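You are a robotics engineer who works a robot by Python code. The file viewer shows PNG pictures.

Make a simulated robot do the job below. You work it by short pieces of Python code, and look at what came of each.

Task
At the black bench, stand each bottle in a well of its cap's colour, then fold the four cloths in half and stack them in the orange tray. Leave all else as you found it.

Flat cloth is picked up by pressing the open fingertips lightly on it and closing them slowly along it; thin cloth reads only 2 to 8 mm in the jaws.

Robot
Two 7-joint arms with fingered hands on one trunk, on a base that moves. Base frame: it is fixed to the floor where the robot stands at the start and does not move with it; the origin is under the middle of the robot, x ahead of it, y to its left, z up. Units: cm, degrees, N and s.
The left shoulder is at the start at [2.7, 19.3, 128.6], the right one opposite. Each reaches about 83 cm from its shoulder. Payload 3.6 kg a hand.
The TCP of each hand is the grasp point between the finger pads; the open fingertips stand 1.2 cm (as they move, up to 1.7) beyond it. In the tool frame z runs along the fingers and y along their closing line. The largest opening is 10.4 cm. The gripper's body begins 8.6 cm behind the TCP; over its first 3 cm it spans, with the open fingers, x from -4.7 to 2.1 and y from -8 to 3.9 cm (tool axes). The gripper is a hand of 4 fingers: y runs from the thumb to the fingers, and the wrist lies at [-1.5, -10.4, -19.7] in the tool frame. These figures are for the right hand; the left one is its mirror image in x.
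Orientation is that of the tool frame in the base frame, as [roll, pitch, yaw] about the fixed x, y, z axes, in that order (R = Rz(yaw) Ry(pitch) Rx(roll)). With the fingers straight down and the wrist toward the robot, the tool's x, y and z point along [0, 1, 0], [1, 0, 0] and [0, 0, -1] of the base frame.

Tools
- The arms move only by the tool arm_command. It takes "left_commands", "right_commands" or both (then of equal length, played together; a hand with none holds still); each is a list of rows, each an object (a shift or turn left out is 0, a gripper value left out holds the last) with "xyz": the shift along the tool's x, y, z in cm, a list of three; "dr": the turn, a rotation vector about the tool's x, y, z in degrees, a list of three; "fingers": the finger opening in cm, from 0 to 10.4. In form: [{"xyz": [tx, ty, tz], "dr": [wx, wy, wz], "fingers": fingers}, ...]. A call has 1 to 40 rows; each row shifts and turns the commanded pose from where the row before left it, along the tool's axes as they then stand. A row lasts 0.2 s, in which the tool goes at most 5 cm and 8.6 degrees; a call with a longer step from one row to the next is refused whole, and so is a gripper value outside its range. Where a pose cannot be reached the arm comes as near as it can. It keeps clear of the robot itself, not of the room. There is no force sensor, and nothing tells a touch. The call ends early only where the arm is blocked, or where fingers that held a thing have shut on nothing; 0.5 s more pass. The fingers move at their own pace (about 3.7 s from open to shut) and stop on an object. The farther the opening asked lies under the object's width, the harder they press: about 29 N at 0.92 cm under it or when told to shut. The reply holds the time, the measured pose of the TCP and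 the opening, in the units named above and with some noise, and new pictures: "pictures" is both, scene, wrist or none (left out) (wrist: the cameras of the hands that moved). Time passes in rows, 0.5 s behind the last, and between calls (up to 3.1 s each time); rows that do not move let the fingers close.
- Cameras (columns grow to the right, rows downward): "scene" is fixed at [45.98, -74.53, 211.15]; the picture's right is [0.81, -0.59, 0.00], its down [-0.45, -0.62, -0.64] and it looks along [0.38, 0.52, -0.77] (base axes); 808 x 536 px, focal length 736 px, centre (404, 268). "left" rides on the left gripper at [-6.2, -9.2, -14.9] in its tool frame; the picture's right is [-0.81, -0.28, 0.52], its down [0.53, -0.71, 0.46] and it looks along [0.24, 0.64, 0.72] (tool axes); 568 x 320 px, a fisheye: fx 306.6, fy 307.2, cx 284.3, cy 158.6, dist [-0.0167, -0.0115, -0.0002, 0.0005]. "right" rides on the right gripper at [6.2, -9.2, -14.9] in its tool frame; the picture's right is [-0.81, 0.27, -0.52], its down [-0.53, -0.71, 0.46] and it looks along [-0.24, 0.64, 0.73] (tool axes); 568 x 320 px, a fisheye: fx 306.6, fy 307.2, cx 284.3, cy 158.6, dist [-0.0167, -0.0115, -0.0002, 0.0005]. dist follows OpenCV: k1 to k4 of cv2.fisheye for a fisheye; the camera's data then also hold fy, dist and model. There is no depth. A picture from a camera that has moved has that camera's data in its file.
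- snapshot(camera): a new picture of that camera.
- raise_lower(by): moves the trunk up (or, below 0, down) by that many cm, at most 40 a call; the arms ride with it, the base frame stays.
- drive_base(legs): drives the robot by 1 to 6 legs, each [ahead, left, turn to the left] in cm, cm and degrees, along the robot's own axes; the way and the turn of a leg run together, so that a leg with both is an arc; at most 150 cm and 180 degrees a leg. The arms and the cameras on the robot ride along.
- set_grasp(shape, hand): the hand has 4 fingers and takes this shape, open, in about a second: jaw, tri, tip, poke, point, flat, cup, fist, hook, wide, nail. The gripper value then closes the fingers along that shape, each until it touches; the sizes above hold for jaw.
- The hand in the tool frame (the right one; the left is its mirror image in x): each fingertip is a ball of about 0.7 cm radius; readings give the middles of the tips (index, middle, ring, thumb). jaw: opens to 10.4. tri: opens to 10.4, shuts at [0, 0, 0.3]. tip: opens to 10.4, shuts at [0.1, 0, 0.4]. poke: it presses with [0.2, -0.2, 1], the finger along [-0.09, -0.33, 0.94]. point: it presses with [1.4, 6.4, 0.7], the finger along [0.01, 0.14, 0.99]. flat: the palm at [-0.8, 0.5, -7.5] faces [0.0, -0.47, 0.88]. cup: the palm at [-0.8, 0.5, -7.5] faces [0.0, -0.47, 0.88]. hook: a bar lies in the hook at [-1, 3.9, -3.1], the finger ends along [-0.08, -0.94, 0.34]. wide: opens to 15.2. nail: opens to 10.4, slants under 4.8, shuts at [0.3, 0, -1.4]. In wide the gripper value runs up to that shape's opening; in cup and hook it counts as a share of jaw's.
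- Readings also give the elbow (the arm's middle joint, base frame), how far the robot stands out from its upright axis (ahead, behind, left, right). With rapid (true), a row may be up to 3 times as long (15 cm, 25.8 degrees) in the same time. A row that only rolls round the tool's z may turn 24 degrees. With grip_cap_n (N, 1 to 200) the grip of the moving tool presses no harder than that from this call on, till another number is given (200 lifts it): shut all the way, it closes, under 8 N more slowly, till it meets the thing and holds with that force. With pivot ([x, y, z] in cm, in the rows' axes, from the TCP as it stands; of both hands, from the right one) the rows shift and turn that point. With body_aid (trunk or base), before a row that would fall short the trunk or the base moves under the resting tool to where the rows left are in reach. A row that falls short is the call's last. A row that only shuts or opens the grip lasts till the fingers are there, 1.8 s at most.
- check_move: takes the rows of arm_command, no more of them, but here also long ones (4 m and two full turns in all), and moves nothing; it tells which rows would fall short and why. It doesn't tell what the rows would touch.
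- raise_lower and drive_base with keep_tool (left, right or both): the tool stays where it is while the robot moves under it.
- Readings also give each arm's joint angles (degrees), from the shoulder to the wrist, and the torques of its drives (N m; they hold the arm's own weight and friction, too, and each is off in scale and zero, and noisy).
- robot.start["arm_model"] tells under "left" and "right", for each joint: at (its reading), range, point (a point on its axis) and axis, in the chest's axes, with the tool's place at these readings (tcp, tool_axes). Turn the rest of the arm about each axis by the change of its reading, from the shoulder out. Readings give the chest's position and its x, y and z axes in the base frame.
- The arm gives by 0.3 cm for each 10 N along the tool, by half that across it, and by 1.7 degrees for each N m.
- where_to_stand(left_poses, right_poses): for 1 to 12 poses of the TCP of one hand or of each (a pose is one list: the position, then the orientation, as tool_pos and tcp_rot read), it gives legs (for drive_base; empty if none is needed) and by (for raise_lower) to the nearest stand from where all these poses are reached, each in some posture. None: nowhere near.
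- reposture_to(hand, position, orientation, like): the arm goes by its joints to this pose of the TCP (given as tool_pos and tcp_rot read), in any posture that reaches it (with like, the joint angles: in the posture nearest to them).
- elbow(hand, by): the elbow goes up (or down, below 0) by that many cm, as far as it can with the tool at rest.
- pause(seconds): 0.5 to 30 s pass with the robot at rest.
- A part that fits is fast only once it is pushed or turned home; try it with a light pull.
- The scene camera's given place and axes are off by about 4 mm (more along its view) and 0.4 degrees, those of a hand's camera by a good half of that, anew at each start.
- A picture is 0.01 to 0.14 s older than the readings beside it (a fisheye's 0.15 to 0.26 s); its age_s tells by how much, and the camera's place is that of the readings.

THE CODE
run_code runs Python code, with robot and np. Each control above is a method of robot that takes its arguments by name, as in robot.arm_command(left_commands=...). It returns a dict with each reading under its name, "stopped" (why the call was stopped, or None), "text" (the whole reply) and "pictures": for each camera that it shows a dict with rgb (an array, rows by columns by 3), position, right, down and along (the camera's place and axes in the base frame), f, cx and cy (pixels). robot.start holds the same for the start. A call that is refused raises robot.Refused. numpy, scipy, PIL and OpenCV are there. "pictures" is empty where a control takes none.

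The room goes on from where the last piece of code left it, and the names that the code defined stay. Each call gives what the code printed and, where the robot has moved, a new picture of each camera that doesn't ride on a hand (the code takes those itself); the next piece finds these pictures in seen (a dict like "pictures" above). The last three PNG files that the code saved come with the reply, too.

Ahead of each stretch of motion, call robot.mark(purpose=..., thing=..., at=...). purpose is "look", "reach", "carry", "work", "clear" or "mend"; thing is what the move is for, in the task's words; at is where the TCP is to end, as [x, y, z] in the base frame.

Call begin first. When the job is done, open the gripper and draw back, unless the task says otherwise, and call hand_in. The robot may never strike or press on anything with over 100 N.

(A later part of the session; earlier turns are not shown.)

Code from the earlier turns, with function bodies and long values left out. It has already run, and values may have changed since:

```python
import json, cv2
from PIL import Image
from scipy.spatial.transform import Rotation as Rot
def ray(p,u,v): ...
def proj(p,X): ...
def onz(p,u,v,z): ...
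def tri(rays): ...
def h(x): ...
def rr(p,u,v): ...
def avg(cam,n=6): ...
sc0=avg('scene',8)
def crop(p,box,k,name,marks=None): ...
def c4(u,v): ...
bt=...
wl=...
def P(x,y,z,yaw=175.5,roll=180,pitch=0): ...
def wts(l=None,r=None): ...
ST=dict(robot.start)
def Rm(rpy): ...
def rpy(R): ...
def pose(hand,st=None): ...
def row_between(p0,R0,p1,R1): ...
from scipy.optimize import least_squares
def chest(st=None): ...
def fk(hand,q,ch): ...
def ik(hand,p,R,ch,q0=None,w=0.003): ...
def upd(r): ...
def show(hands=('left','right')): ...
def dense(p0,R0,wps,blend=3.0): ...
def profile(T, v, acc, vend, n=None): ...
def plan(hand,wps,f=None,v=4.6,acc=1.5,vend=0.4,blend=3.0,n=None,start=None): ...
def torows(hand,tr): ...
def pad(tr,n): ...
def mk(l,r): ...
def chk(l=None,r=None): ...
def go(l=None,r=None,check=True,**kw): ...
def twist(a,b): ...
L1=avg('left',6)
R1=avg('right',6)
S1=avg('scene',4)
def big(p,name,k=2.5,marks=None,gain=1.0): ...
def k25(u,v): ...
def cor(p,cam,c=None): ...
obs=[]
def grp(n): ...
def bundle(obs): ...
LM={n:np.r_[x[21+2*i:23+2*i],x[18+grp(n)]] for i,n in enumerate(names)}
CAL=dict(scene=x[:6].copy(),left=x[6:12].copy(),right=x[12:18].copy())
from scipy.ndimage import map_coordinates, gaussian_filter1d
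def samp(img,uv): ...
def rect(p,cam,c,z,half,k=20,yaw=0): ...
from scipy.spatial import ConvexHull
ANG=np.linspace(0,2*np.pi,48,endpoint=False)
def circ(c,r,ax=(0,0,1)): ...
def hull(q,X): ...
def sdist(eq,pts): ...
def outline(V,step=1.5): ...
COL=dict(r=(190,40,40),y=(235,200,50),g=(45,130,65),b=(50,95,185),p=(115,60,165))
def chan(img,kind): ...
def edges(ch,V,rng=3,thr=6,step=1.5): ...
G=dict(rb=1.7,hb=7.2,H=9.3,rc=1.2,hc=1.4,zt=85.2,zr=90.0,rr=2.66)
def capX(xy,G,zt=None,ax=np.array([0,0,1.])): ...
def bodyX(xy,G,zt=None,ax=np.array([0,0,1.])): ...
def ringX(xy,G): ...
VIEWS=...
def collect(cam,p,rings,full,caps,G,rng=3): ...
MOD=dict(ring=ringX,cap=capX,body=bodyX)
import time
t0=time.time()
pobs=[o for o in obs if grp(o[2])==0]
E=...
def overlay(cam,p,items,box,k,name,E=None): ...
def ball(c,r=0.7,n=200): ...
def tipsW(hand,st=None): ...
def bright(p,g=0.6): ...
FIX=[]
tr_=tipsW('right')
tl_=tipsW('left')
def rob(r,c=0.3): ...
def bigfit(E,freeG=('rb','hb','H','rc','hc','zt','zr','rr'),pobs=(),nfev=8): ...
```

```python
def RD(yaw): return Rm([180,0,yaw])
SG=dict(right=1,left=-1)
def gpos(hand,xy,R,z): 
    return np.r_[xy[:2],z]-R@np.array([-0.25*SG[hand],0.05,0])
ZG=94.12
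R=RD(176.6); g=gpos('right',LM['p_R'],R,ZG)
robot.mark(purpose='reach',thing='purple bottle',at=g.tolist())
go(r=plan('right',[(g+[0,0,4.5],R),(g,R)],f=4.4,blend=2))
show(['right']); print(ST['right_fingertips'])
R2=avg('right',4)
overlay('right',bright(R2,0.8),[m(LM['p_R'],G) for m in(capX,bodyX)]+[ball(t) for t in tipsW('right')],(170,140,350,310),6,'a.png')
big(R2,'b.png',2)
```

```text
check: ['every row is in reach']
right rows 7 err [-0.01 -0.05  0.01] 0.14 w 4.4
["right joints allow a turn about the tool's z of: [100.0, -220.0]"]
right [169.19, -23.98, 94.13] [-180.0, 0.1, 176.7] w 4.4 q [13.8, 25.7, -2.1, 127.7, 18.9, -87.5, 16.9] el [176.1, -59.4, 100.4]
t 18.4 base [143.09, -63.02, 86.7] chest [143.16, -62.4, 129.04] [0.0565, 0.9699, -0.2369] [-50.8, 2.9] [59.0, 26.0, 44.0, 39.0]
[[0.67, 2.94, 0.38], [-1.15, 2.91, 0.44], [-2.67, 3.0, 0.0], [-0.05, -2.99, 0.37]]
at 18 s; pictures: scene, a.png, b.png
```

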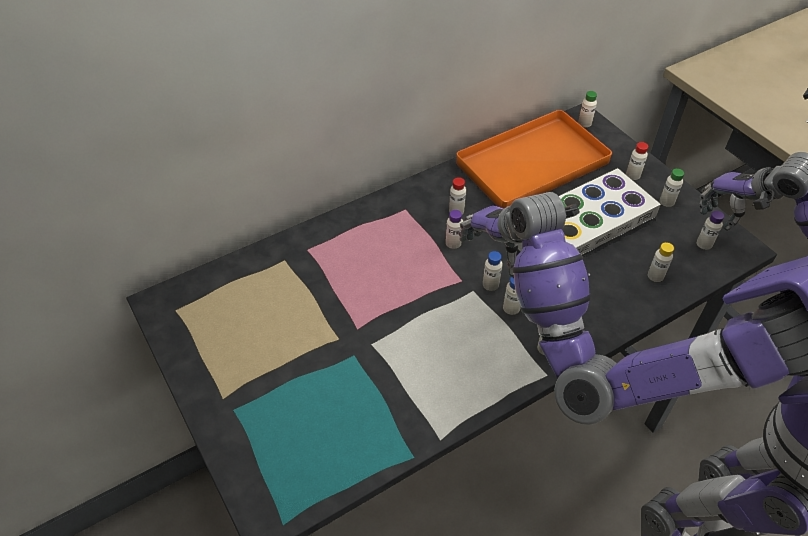

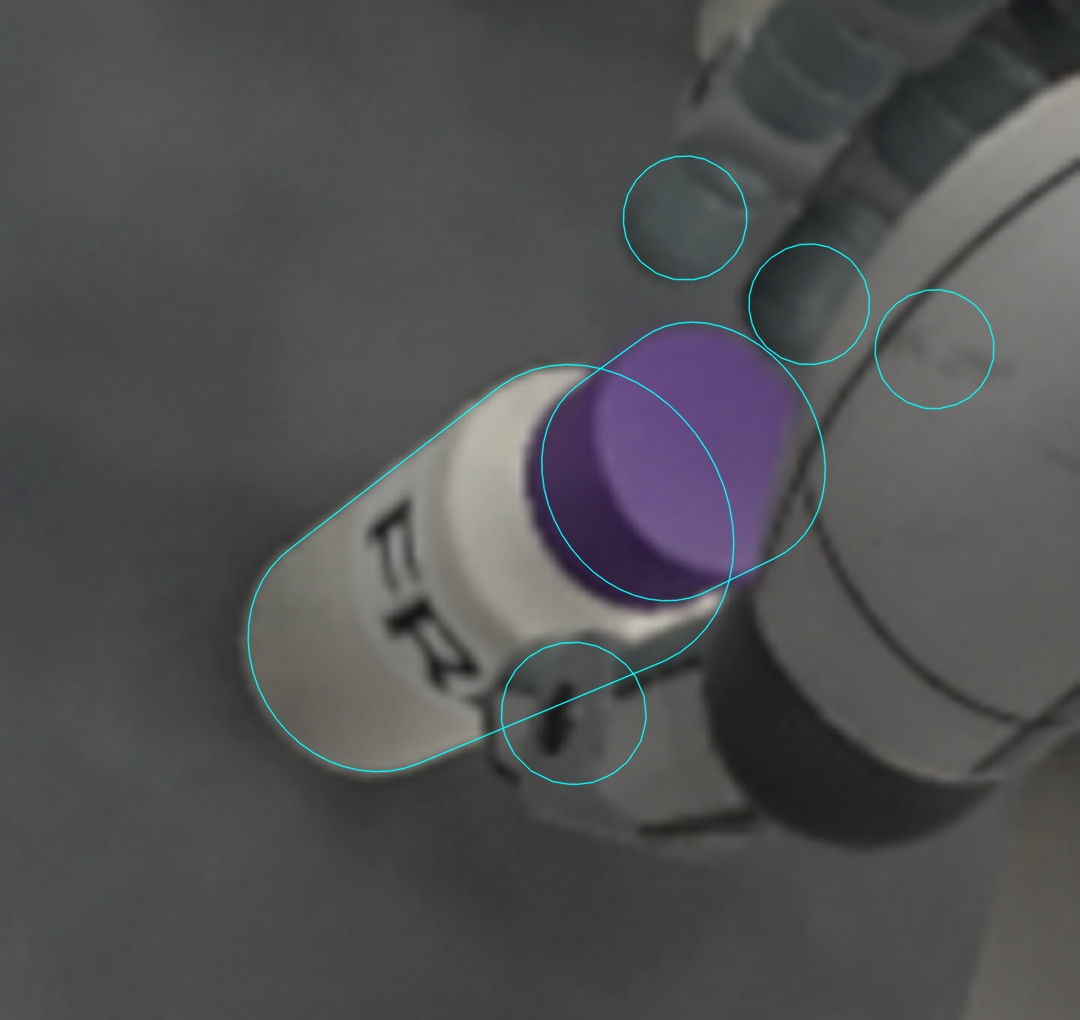

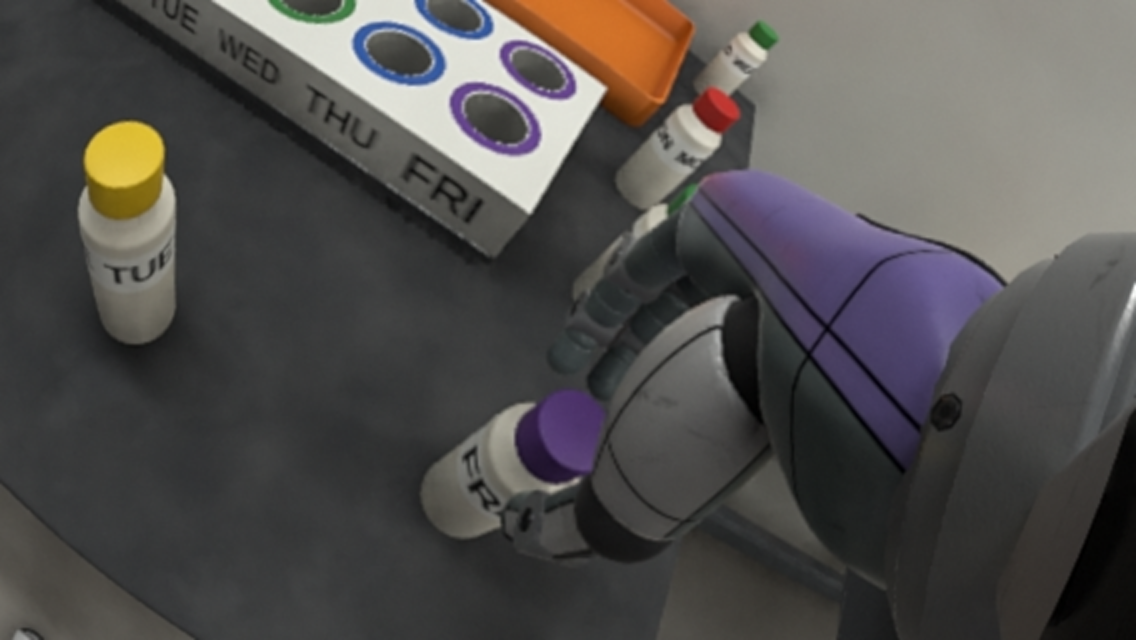

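```python
G['hc']=1.6
def clip_tips(Es,hand,p,margin=5):
    q=cor(p,hand); th=tipsW(hand)[3]; pp,RR=pose(hand); s=SG[hand]
    # thumb region as hull of balls
    X=np.vstack([ball(th,1.0),ball(pp+RR@np.array([0.0,-4.0,-3.5]),1.9),ball(pp+RR@np.array([0.0,-3.5,-8]),2.0)])
    eq=hull(q,X)[1]
    return [(a,b,c,d,e[sdist(eq,e)>1]) for a,b,c,d,e in Es if (sdist(eq,e)>1).sum()>4]
E2=clip_tips(collect('right',R2,['pN','pF','bN'],['p_R','y_R','r_R'],[],G,3),'right',R2)
E=E+E2
bigfit(E,pobs=pobs,nfev=8)
for n in list(wl)+list(bt): print(n,LM[n][:2],end='; ')
p,R=pose('right'); print('\nbottle in tool',R.T@(np.r_[LM['p_R'][:2],G['zt']+G['H']]-p))
```

```text
{'scene': array([ 0.13, -0.17,  0.7 ,  0.21,  0.19,  0.21]), 'left': array([ 0.04,  0.21,  0.25, -0.03,  0.22,  0.1 ]), 'right': array([ 0.13,  0.13, -0.5 ,  0.12, -0.27, -0.17])} {'rb': 1.83, 'hb': 6.96, 'H': 9.54, 'rc': 1.32, 'hc': 1.44, 'zt': 84.93, 'zr': 89.82, 'rr': 2.66} rms 0.2146148056932284 fix [array([ 0.01, -1.13]), array([-0.13,  0.97]), array([0.06, 0.56]), array([ 0.37, -0.94]), array([-0.58, -0.7 ])]
rF [137.62   1.82]; rN [137.09  -4.78]; yF [144.01   1.29]; yN [143.48  -5.29]; gF [150.39   0.77]; gN [149.86  -5.81]; bF [156.77   0.24]; bN [156.24  -6.36]; pF [163.14  -0.32]; pN [162.62  -6.89]; g_far [178.57  23.2 ]; r_R [173.66   1.62]; g_R [173.2   -9.69]; p_R [169.42 -23.99]; y_R [152.98 -23.74]; r_L [130.26  18.23]; p_L [123.13  10.57]; b1 [122.01  -3.87]; b2 [121.36 -11.39]; y_L [120.17 -23.33]; 
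bottle in tool [-0.23  0.01 -0.34]
at 18 s; pictures: none, as the robot has not moved
```

```python
def grip(hands,f,n=1,**kw):
    if isinstance(hands,str): hands=[hands]
    a={hd+'_commands':[dict(fingers=f)]+[dict() for _ in range(n-1)] for hd in hands}
    o=upd(robot.arm_command(**a,**kw))
    for hd in hands: print(hd,'w',ST[hd+'_gripper_width'],ST[hd+'_fingertips'],ST[hd+'_tool_pos'])
    return o
o=grip('right',1.6,2,grip_cap_n=15); print(o['text'][-400:])
R3=avg('right',4)
overlay('right',bright(R3,0.8),[m(LM['p_R'],G) for m in(capX,bodyX)]+[ball(t) for t in tipsW('right')],(170,140,350,310),6,'a.png')
```

```text
right w 2.08 [[0.66, 1.63, 0.35], [-1.15, 1.61, 0.42], [-2.75, 1.08, 0.11], [-0.01, -1.78, 0.22]] [169.2, -23.94, 94.15]
es: [6.12, 4.85, 2.85, 6.26, -0.29, 0.55, 0.2]
right_elbow: [176.1, -59.4, 100.4]
right joints allow a turn about the tool's z of: [100.0, -220.0]
trunk travel left (down, up): [-50.8, 2.9]
robot x, y, heading: [143.08, -63.02, 86.7]
stands out: [59.0, 26.0, 44.0, 39.0]
chest position: [143.16, -62.4, 129.04]
chest axes: [[0.0565, 0.9699, -0.2369], [-0.9983, 0.0582, 0.0], [0.0138, 0.2365, 0.9715]]
at 20 s; pictures: scene, a.png
```

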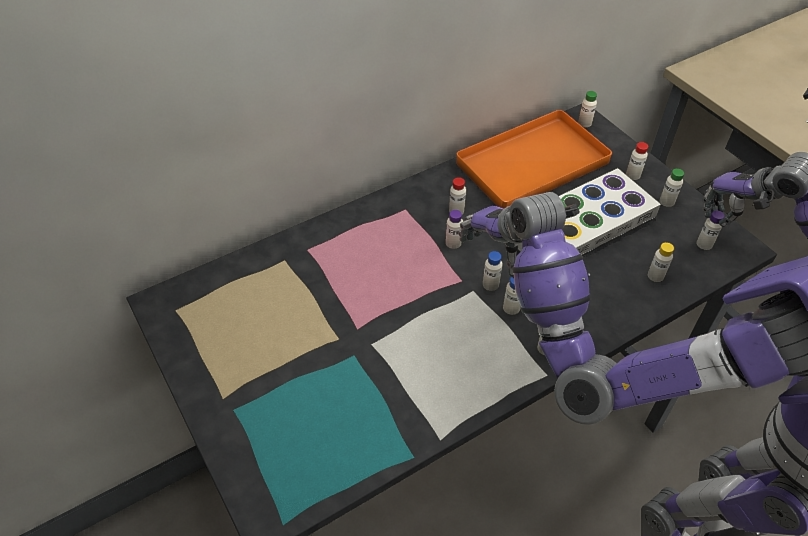

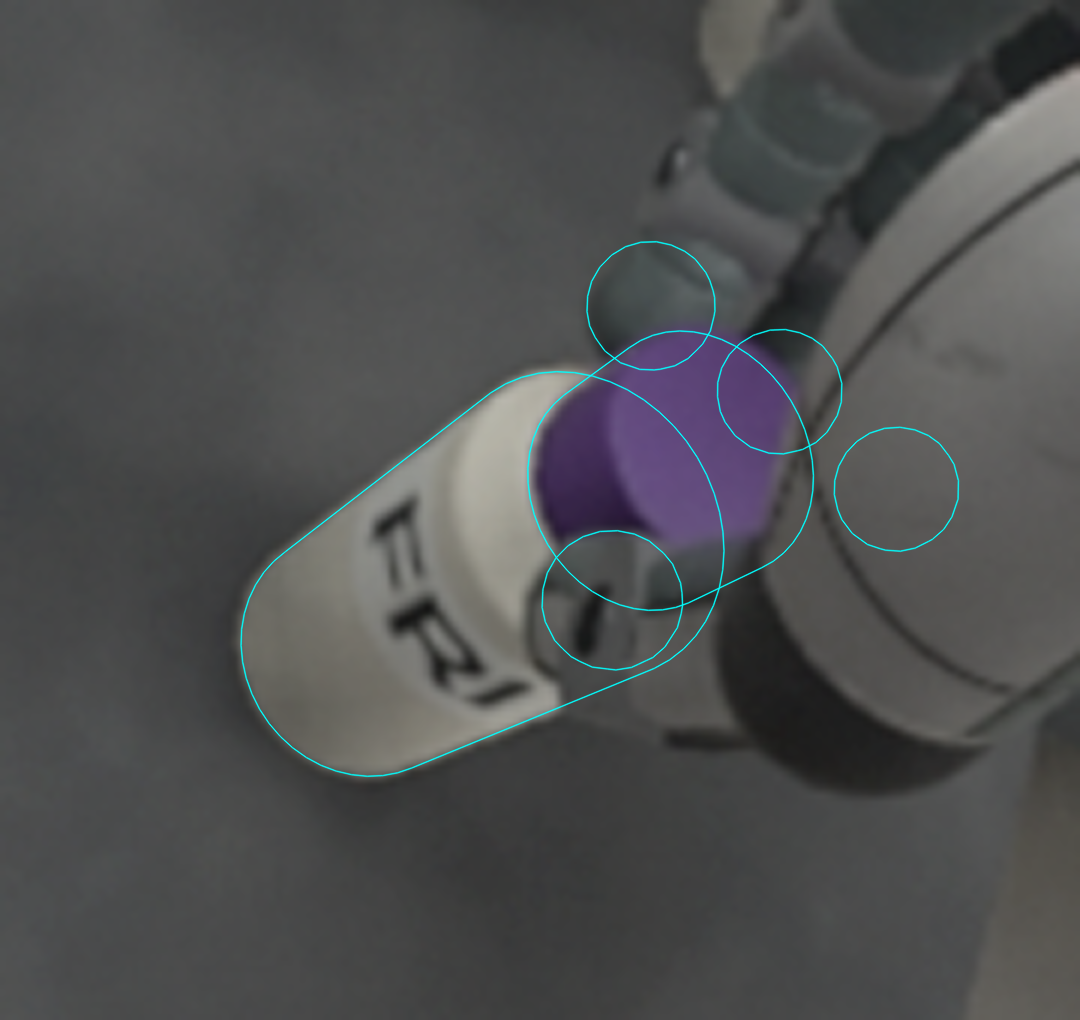

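```python
INH={}
def fit_inhand(hand,p,name,zb,cap0=None,both=False,b0=None):
    """fit bottom centre (tool frame, at tool z=zb) and cap centre from the hand camera"""
    q=cor(p,hand); pp,RR=pose(hand)
    if cap0 is None: cap0=np.array([-0.25*SG[hand],0.05])
    x=np.r_[cap0 if b0 is None else b0,cap0]
    def model(x):
        b=pp+RR@np.array([x[0],x[1],zb]); t=pp+RR@np.array([x[2],x[3],zb-G['H']]); ax=(t-b)/np.linalg.norm(t-b)
        return bodyX(b,G,b[2],ax),capX(b,G,b[2],ax)
    th=tipsW(hand); 
    eqT=hull(q,np.vstack([ball(th[3],1.15),ball(pp+RR@np.array([0.0,-4.0,-3.5]),1.9),ball(pp+RR@np.array([0.0,-3.5,-8]),2.0)]))[1]
    lum=chan(p['rgb'],'lum')
    for rng in (5,2.5):
        B,C=model(x); VB=hull(q,B)[0]; eqC=hull(q,C)[1]
        e=edges(lum,VB,rng,thr=3.5,step=1.2)
        if both: e=np.vstack([e,edges(-lum,VB,rng,thr=3.5,step=1.2)])
        e=e[(sdist(eqC,e)>4)&(sdist(eqT,e)>1)]
        ec=edges(chan(p['rgb'],name[0]),hull(q,C)[0],rng,thr=4); ec=ec[sdist(eqT,ec)>2]
        def f(y):
            B,C=model(y)
            return np.r_[rob(sdist(hull(q,B)[1],e),0.7),0.6*rob(sdist(hull(q,C)[1],ec),0.7),(y[2:]-cap0)*5]
        s=least_squares(f,x); x=s.x
    B,C=model(x)
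    print(hand,'in hand: bottom',x[:2],'top',x[2:],'n',len(e),len(ec),'rms',round(float(np.sqrt(np.mean(s.fun**2))),2))
    return x,(B,C),(e,ec)
def bottom_tool(hand): return np.array(INH[hand]['b'])
def held(hand):
    pp,RR=pose(hand); b=pp+RR@INH[hand]['b']; t=pp+RR@INH[hand]['t']; ax=(t-b)/np.linalg.norm(t-b)
    return [bodyX(b,G,b[2],ax),capX(b,G,b[2],ax)]
zb=ST['right_tool_pos'][2]-G['zt']
x,mods,es=fit_inhand('right',R3,'p_R',zb)
INH['right']=dict(b=np.r_[x[:2],zb],t=np.r_[x[2:],zb-G['H']],name='p_R')
def over(hand,well,R,hgt):
    return np.r_[LM[well][:2],G['zr']+hgt]-R@INH[hand]['b']
R=RD(176.6); p,_=pose('right'); tg=over('right','pF',R,0.8)
robot.mark(purpose='carry',thing='purple bottle',at=(tg-[0,0,5.3]).tolist())
go(r=plan('right',[(p+[0,0,7.5],R),(tg+[0,0,1.7],R),(tg,R)],blend=3))
R4=avg('right',4)
overlay('right',R4,held('right')+[ringX(LM[n],G) for n in wl]+[circ(np.r_[LM['pF'][:2],G['zr']],1.9)],(130,130,350,320),5,'a.png')
big(R4,'b.png',2)
```

```text
right in hand: bottom [-0.16 -0.08] top [-0.33  0.08] n 110 38 rms 0.17
check: ['every row is in reach']
right rows 11 err [ 0.02  0.06 -0.03] 0.32 w 2.02
["right joints allow a turn about the tool's z of: [80.0, -60.0]"]
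at 22 s; pictures: scene, a.png, b.png
```

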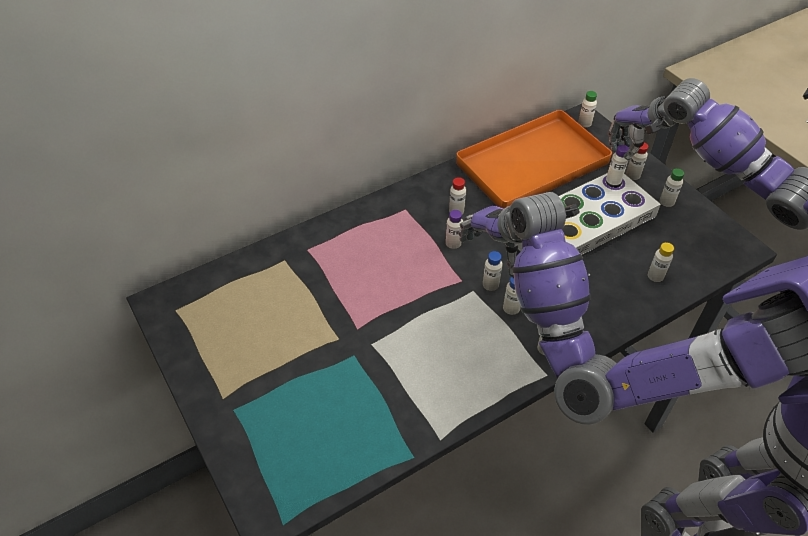

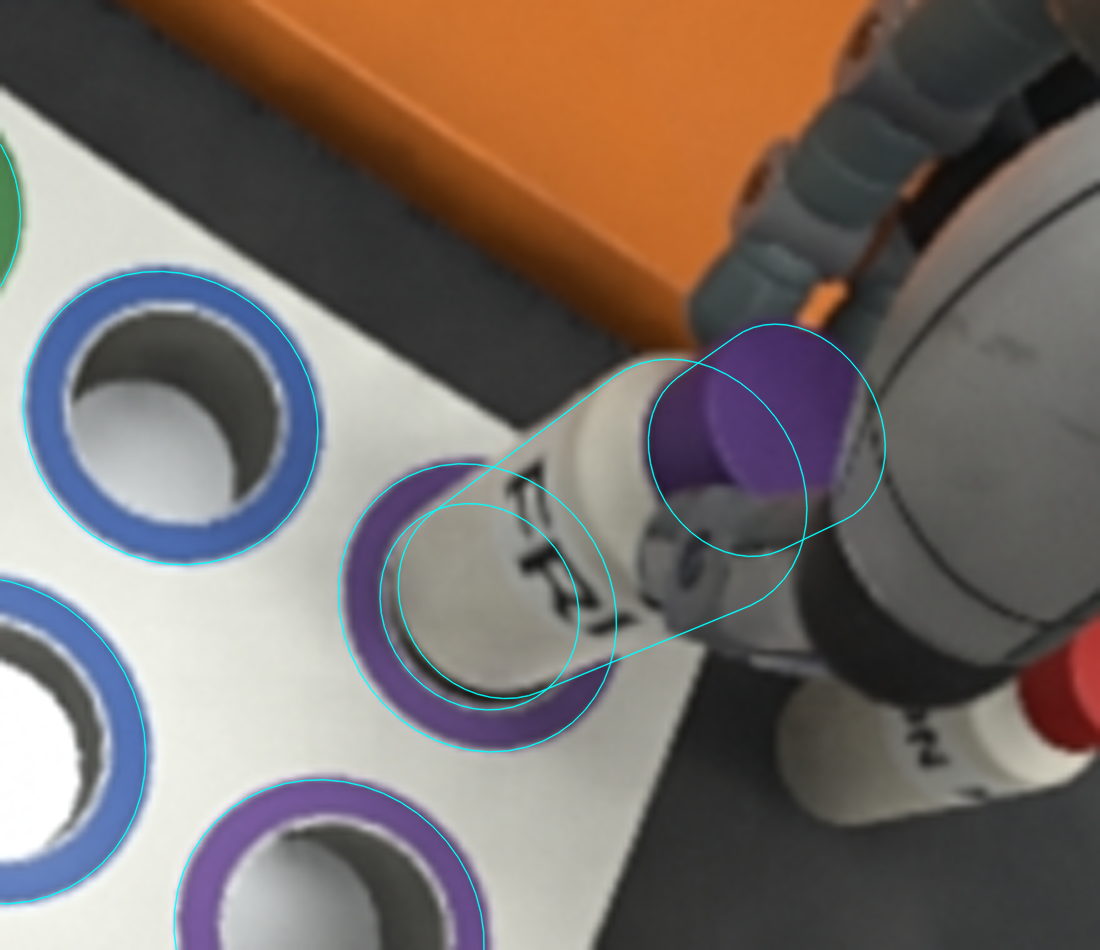

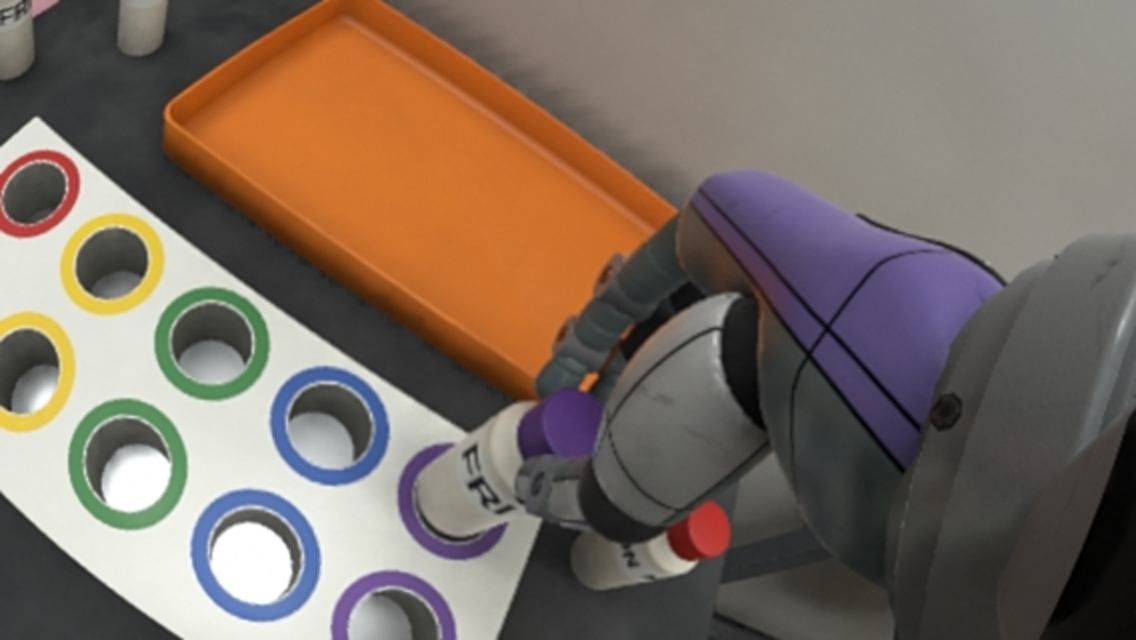

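```python
FILLED=set()
def local_rack(hand,p,well,verbose=True):
    """rack offset from the rings near the target well as this picture shows them"""
    q=cor(p,hand); ch=chan(p['rgb'],'dark'); pp,RR=pose(hand)
    occ=[hull(q,X)[1] for X in held(hand)]+[hull(q,np.vstack([ball(pp,2.8),ball(pp+RR@np.array([-2.5*SG[hand],2,0]),1.5),ball(pp+RR@np.array([0.0,-4.0,-3.5]),2.0),ball(pp+RR@np.array([0.0,-3.5,-8]),2.2),ball(pp+RR@np.array([-3*SG[hand],-3.5,-12]),4)]))[1]]
    for n in FILLED:
        occ+=[hull(q,bodyX(LM[n],dict(G,hb=3.0),G['zr']-0.1))[1],hull(q,capX(LM[n],G,ZF))[1]]
    es=[]
    for n in wl:
        if np.linalg.norm(LM[n][:2]-LM[well][:2])>10: continue
        e=edges(ch,hull(q,ringX(LM[n],G))[0],3.5,thr=8)
        for eq in occ:
            if len(e): e=e[sdist(eq,e)>4]
        if len(e)>12: es.append((n,e))
    def f(y):
        g=dict(G,rr=G['rr']+y[2])
        return np.r_[np.concatenate([rob(sdist(hull(q,ringX(LM[n][:2]+y[:2],g))[1],e),0.5)*(1.5 if n==well else 1) for n,e in es]),y[2]*20]
    s=least_squares(f,np.zeros(3))
    if verbose: print('rack offset',s.x,[(n,len(e)) for n,e in es],'rms',round(float(np.sqrt(np.mean(s.fun**2))),2))
    return s.x[:2]
ZF=85.4
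off=local_rack('right',R4,'pF')
q=cor(R4,'right')
for n in ['bF','gF','gN']:
    c=LM[n][:2]+off
    # hole radius: dark wall against white lip on the far side; floor edge
    e=edges(-chan(R4['rgb'],'lum'),hull(q,circ(np.r_[c,G['zr']],1.9))[0],2,thr=20)
    print(n,'hole r',np.percentile([np.linalg.norm(onz(q,*u,G['zr'])[:2]-c) for u in e],[10,50,90]),len(e))
    e=edges(chan(R4['rgb'],'lum'),hull(q,circ(np.r_[c,85.5],1.9))[0],4,thr=15); e=e[sdist(hull(q,circ(np.r_[c,G['zr']],1.9))[1],e)<-4]
    s=least_squares(lambda y:rob(sdist(hull(q,circ(np.r_[c,y[0]],1.92))[1],e),.5),[85.5]); print('floor',s.x,len(e))
x,mods,es=fit_inhand('right',R4,'p_R',INH['right']['b'][2],both=True,b0=INH['right']['b'][:2])
overlay('right',R4,list(mods)+[ringX(LM[n][:2]+off,G) for n in wl],(180,180,310,290),8,'a.png',es)
```

```text
rack offset [0.06 0.08 0.03] [('bF', 123), ('bN', 136), ('pF', 77), ('pN', 69)] rms 0.29
bF hole r [1.82 1.84 1.87] 57
floor [85.8] 26
gF hole r [1.79 1.86 1.91] 57
floor [85.87] 22
gN hole r [1.79 1.88 1.93] 57
floor [85.77] 27
right in hand: bottom [ 0.07 -0.2 ] top [-0.31  0.14] n 155 38 rms 0.58
at 22 s; pictures: a.png
```

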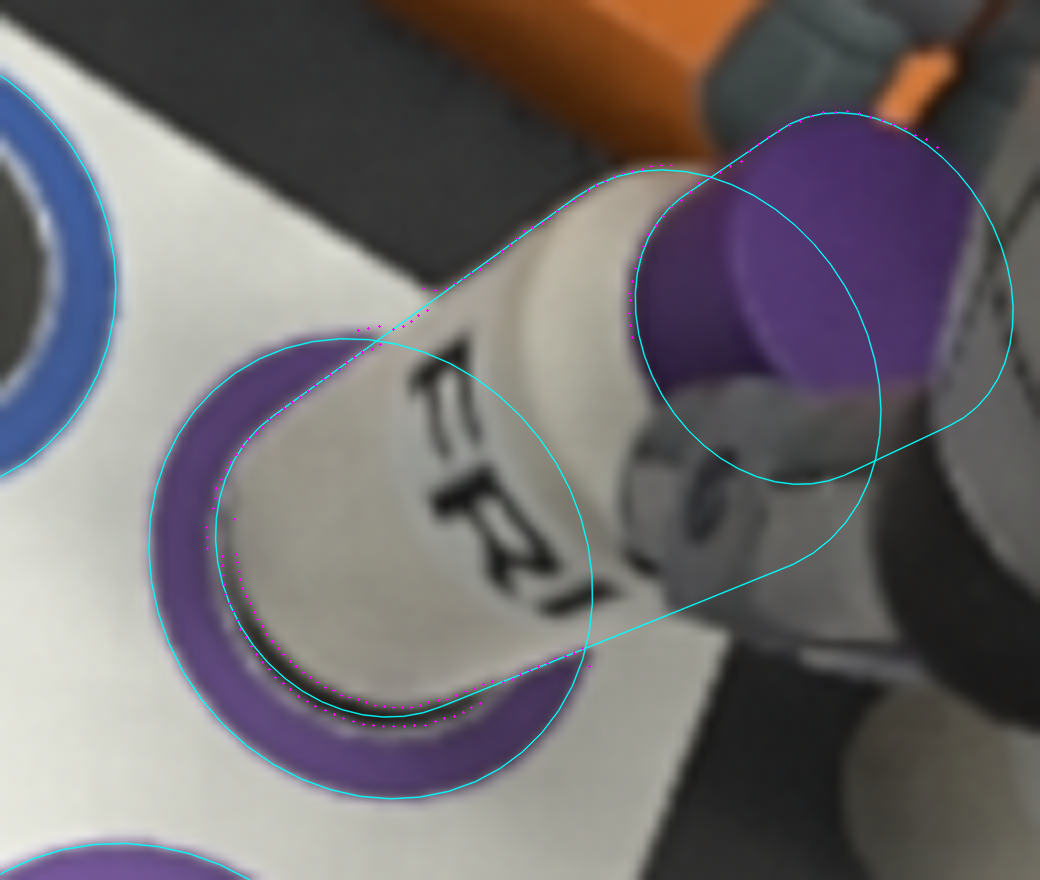

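```python
x,mods,es=fit_inhand('right',R4,'p_R',INH['right']['b'][2],b0=INH['right']['b'][:2])
print(INH['right'])
INH['right']['b'][:2]=x[:2];INH['right']['t'][:2]=x[2:]
ZF=85.8
def upright(hand,R):
    ax=R@(INH[hand]['t']-INH[hand]['b']); ax/=np.linalg.norm(ax)
    return Rot.from_rotvec(np.cross(ax,[0,0,1])).as_matrix()@R
def insert(hand,well,off,R,depth_to=None):
    R2=upright(hand,R); c=LM[well][:2]+off
    T=lambda z:np.r_[c,z]-R2@INH[hand]['b']
    p,_=pose(hand); print('correction',T(G['zr']+0.5)-p,np.degrees(Rot.from_matrix(_.T@R2).magnitude()))
    zs=[G['zr']+0.5,G['zr']+0.2,G['zr']-0.2,G['zr']-0.7]+([G['zr']-1.5,G['zr']-2.5,G['zr']-3.4,ZF+0.1] if depth_to is None else [depth_to])
    return [[T(z),R2,None] for z in zs]
go(r=insert('right','pF',off,RD(176.6),G['zr']-1.2))
print(ST['right_joint torques'],ST['right_fingertips'])
R5=avg('right',3)
overlay('right',R5,held('right')+[ringX(LM[n][:2]+off,G) for n in wl],(180,180,310,290),8,'a.png')
```

```text
right in hand: bottom [-0.04 -0.01] top [-0.29  0.1 ] n 103 38 rms 0.31
{'b': array([-0.16, -0.08,  9.22]), 't': array([-0.33,  0.08, -0.32]), 'name': 'p_R'}
correction [-0.08 -0.15 -0.27] 1.8729067557315104
check: ['every row is in reach']
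right rows 5 err [ 0.03 -0.01 -0.06] 0.14 w 2.02
["right joints allow a turn about the tool's z of: [70.0, -70.0]"]
[16.73, 0.8, 2.69, 6.76, -0.31, 0.73, 0.19] [[0.66, 1.63, 0.35], [-1.15, 1.61, 0.42], [-2.75, 1.08, 0.11], [-0.01, -1.78, 0.22]]
at 24 s; pictures: scene, a.png
```

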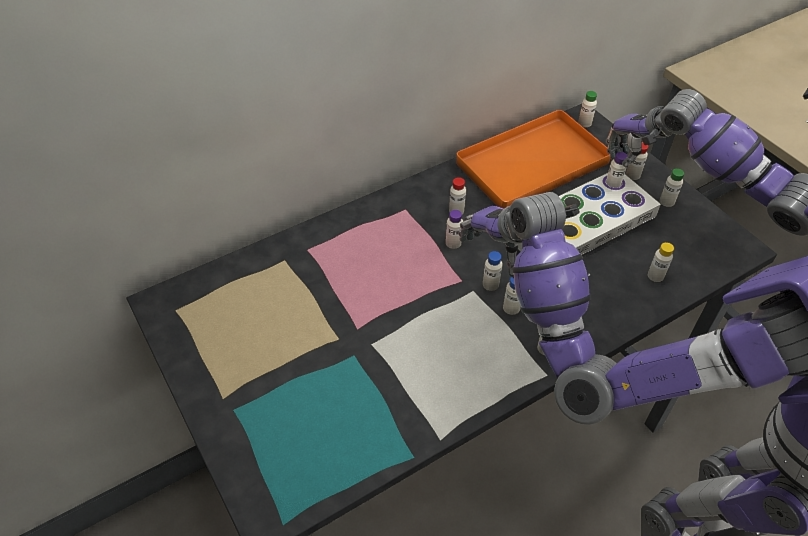

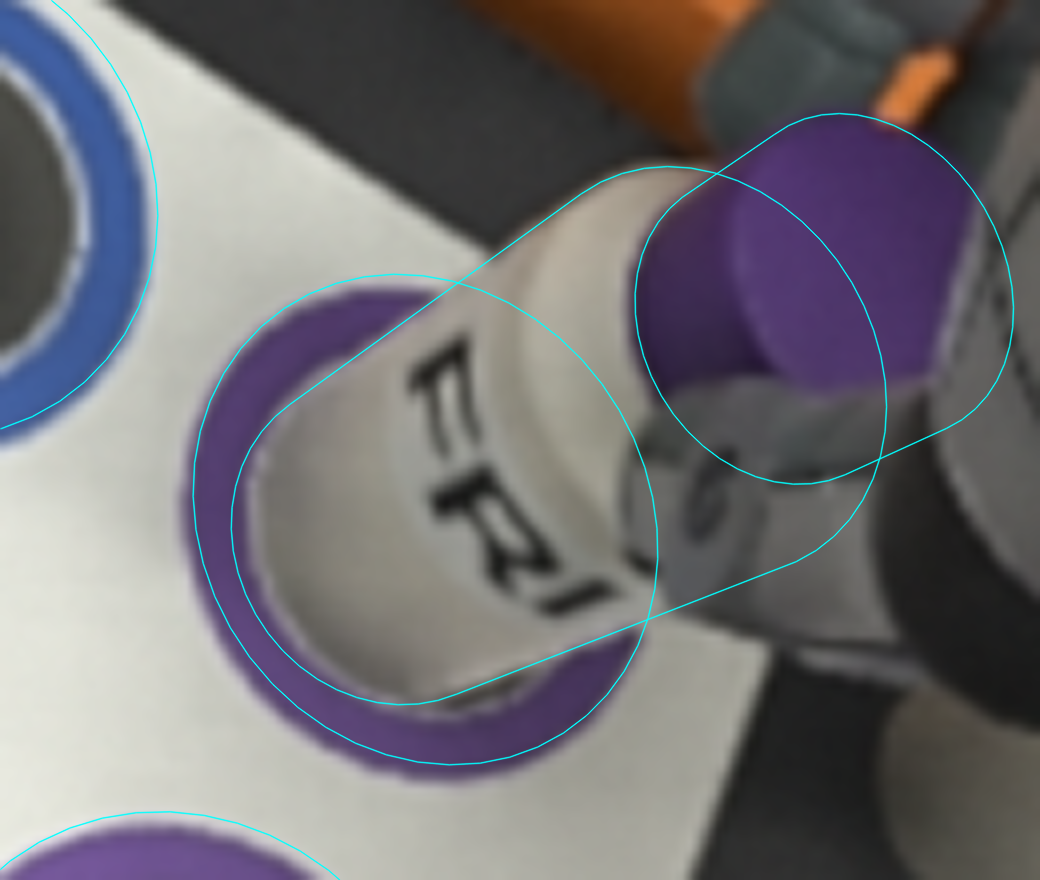

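```python
def toolcam(hand,p):
    pp,RR=pose(hand); return RR.T@(np.array(p['position'])-pp), RR.T@np.array(p['along'])
R6=avg('right',3)
for p in (R5,R6): print(p['position'],p['along']*100,p['age_s'],toolcam('right',p)); off2=local_rack('right',p,'pF')
print(robot.snapshot(camera='right')['text'])
R=pose('right')[1]; c=LM['pF'][:2]+off2
tr=[[np.r_[c,z]-R@INH['right']['b'],R,None] for z in [G['zr']-1.9,G['zr']-2.8,G['zr']-3.5,ZF+0.08]]
go(r=tr); print(ST['right_joint torques'],ST['right_fingertips'])
R7=avg('right',3)
overlay('right',R7,held('right')+[ringX(LM[n][:2],G) for n in wl],(180,180,310,290),8,'a.png')
```

```text
[155.79  -9.29 112.41] [ 29.96  63.52 -71.19] 0.178 (array([  6.26,  -9.2 , -14.9 ]), array([-0.24,  0.64,  0.73]))
rack offset [ 0.05 -0.11  0.01] [('bF', 132), ('bN', 149), ('pF', 74), ('pN', 75)] rms 0.24
[155.79  -9.29 112.41] [ 29.96  63.52 -71.19] 0.178 (array([  6.26,  -9.2 , -14.9 ]), array([-0.24,  0.64,  0.73]))
rack offset [ 0.05 -0.11  0.01] [('bF', 132), ('bN', 149), ('pF', 74), ('pN', 75)] rms 0.24
taken
check: ['every row is in reach']
right rows 4 err [0.   0.   0.03] 0.0 w 2.02
["right joints allow a turn about the tool's z of: [70.0, -60.0]"]
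[16.27, 0.97, 2.49, 6.41, -0.1, 0.46, 0.15] [[0.66, 1.63, 0.35], [-1.15, 1.61, 0.42], [-2.75, 1.08, 0.11], [-0.01, -1.78, 0.22]]
at 25 s; pictures: scene, a.png
```

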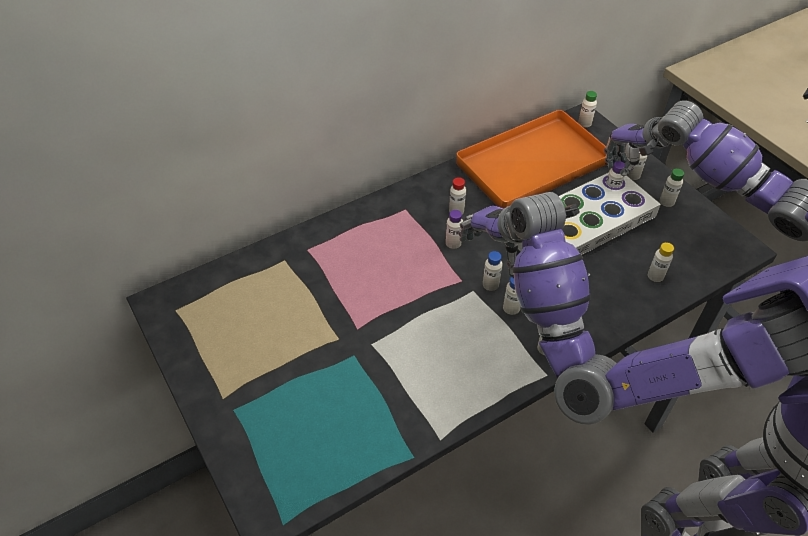

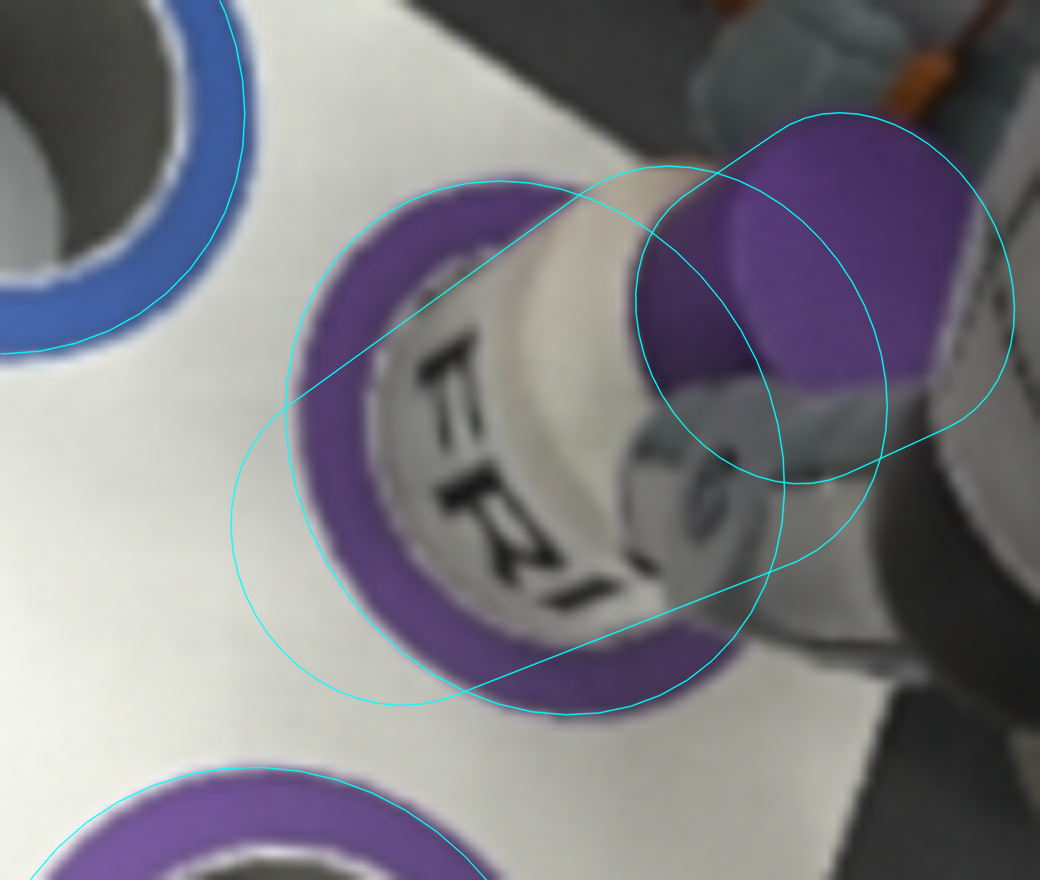

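```python
def snap(cam): return robot.snapshot(camera=cam)['pictures'][cam]
a_,b_=snap('right'),snap('right'); print('same noise:',np.abs(a_['rgb'].astype(int)-b_['rgb']).mean())
def hold(tr,n=2): return pad(tr,len(tr)+n)
def release_to(hand,wps,f=4.4,**kw):
    p,R=pose(hand)
    return [[p,R,f]]+plan(hand,wps,**kw)
robot.mark(purpose='clear',thing='purple bottle',at=ST['right_tool_pos'])
grip('right',4.2); FILLED.add('pF')
R=RD(195); g=gpos('right',LM['y_R'],R,ZG); p,R0_=pose('right')
robot.mark(purpose='reach',thing='yellow bottle',at=g.tolist())
go(r=hold(plan('right',[(p+[0,0,4.5],R0_),(g+[0,0,5],R),(g,R)],blend=2.5)))
R8=snap('right')
overlay('right',bright(R8,0.8),[m(LM['y_R'],G) for m in(capX,bodyX)]+[ball(t) for t in tipsW('right')],(170,140,350,310),5,'a.png')
big(R8,'b.png',2)
```

```text
same noise: 3.9926551496478875
right w 4.16 [[0.71, 2.83, 0.36], [-1.1, 2.78, 0.44], [-2.64, 2.9, 0.17], [-0.02, -2.78, 0.34]] [162.92, -0.53, 95.13]
check: ['every row is in reach']
right rows 13 err [-0.02 -0.03 -0.09] 0.37 w 4.19
["right joints allow a turn about the tool's z of: [70.0, -230.0]"]
at 29 s; pictures: scene, a.png, b.png
```

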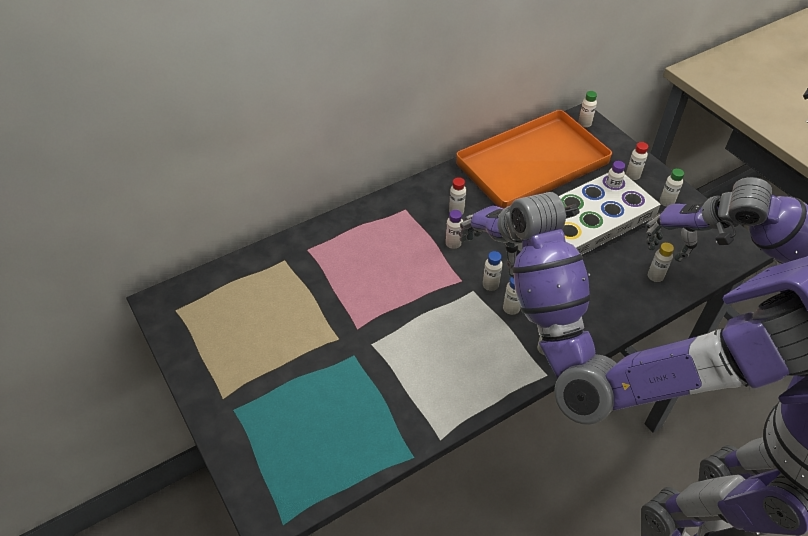

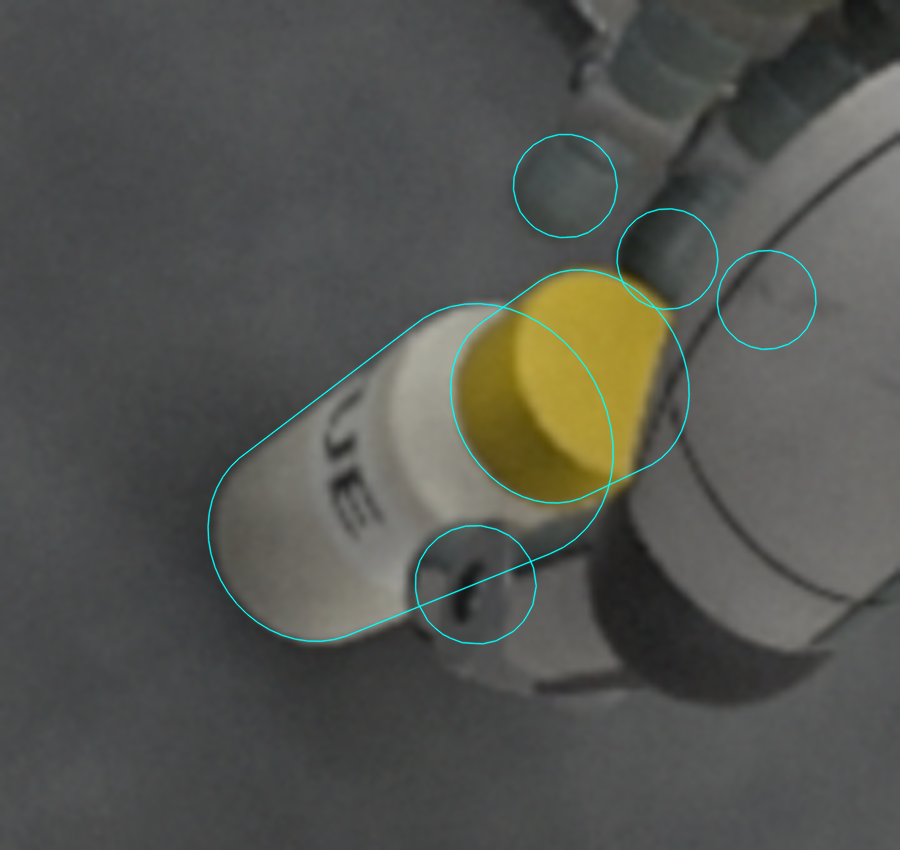

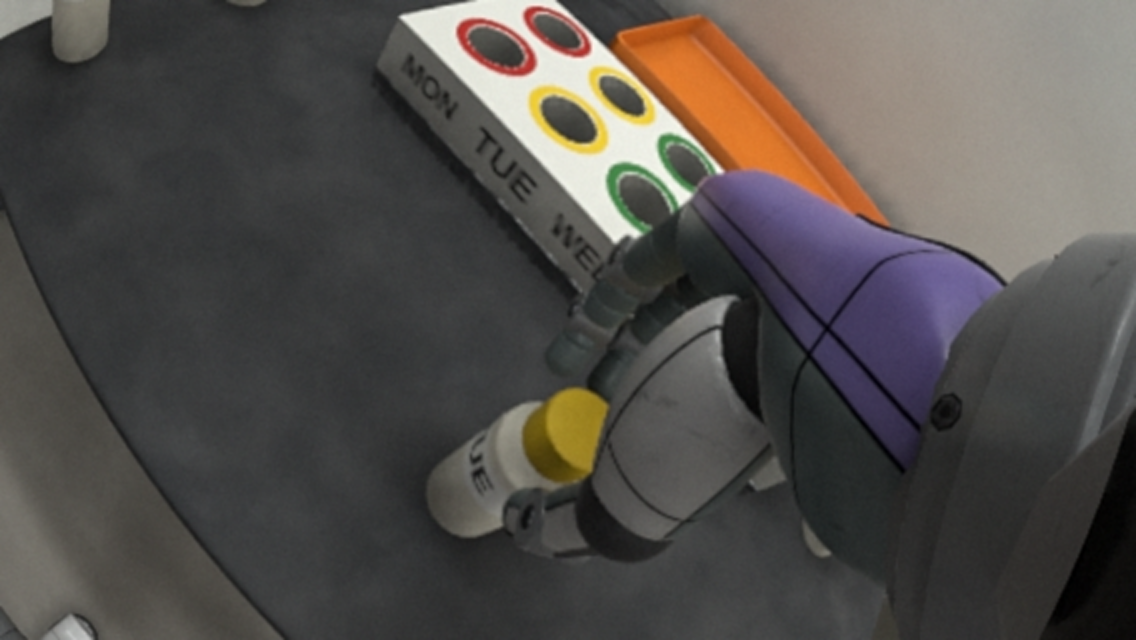

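```python
def take(hand,name):
    grip(hand,1.6,2,grip_cap_n=15)
    pic=avg(hand,4); zb=ST[hand+'_tool_pos'][2]-G['zt']
    x,mods,es=fit_inhand(hand,pic,name,zb)
    INH[hand]=dict(b=np.r_[x[:2],zb],t=np.r_[x[2:],zb-G['H']],name=name)
    assert 1.8<ST[hand+'_gripper_width']<2.6
CN=dict(r='red',y='yellow',g='green',b='blue',p='purple')
BOX=dict(right=(170,170,320,300),left=(248,170,398,300))
def carry(hand,well,R,via,off0=(0,0),lift=None):
    R2=upright(hand,R); tg=over(hand,well,R2,1.2)+np.r_[off0,0]
    robot.mark(purpose='carry',thing=CN[well[0]]+' bottle',at=(tg-[0,0,5.2]).tolist())
    p,R0_=pose(hand)
    wps=via(p,R0_,tg,R2)+[(tg,R2)]
    go(**{hand[0]:hold(plan(hand,wps,blend=3))})
    return lineup(hand,well)
def lineup(hand,well):
    pic=avg(hand,4); off=local_rack(hand,pic,well)
    x,mods,es=fit_inhand(hand,pic,INH[hand]['name'],INH[hand]['b'][2],b0=INH[hand]['b'][:2])
    INH[hand]['b'][:2]=x[:2];INH[hand]['t'][:2]=x[2:]
    overlay(hand,pic,list(mods)+[ringX(LM[n][:2]+off,G) for n in wl],BOX[hand],6,'a.png',es)
    pp,RR=pose(hand); print('bottom - well',(pp+RR@INH[hand]['b'])[:2]-LM[well][:2]-off)
    return off
take('right','y_R')
off=carry('right','yF',RD(195),lambda p,R0,tg,R2:[(p+[0,0,8],R0),(tg+[0,0,1.6],R2)])
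```

```text
right w 2.14 [[0.64, 1.7, 0.41], [-1.12, 1.81, 0.35], [-2.62, 1.32, 0.1], [0.08, -1.64, 0.21]] [152.73, -23.88, 94.03]
right in hand: bottom [-0.2  -0.11] top [-0.43  0.28] n 111 35 rms 0.25
check: ['every row is in reach']
right rows 14 err [-0.16  0.01  0.11] 0.34 w 2.02
["right joints allow a turn about the tool's z of: [60.0, -50.0]"]
rack offset [ 0.03 -0.07  0.02] [('rF', 116), ('rN', 132), ('yF', 73), ('yN', 85), ('gF', 30)] rms 0.14
right in hand: bottom [-0.18 -0.02] top [-0.43  0.13] n 97 33 rms 0.26
bottom - well [-0.25  0.17]
at 33 s; pictures: scene, a.png
```

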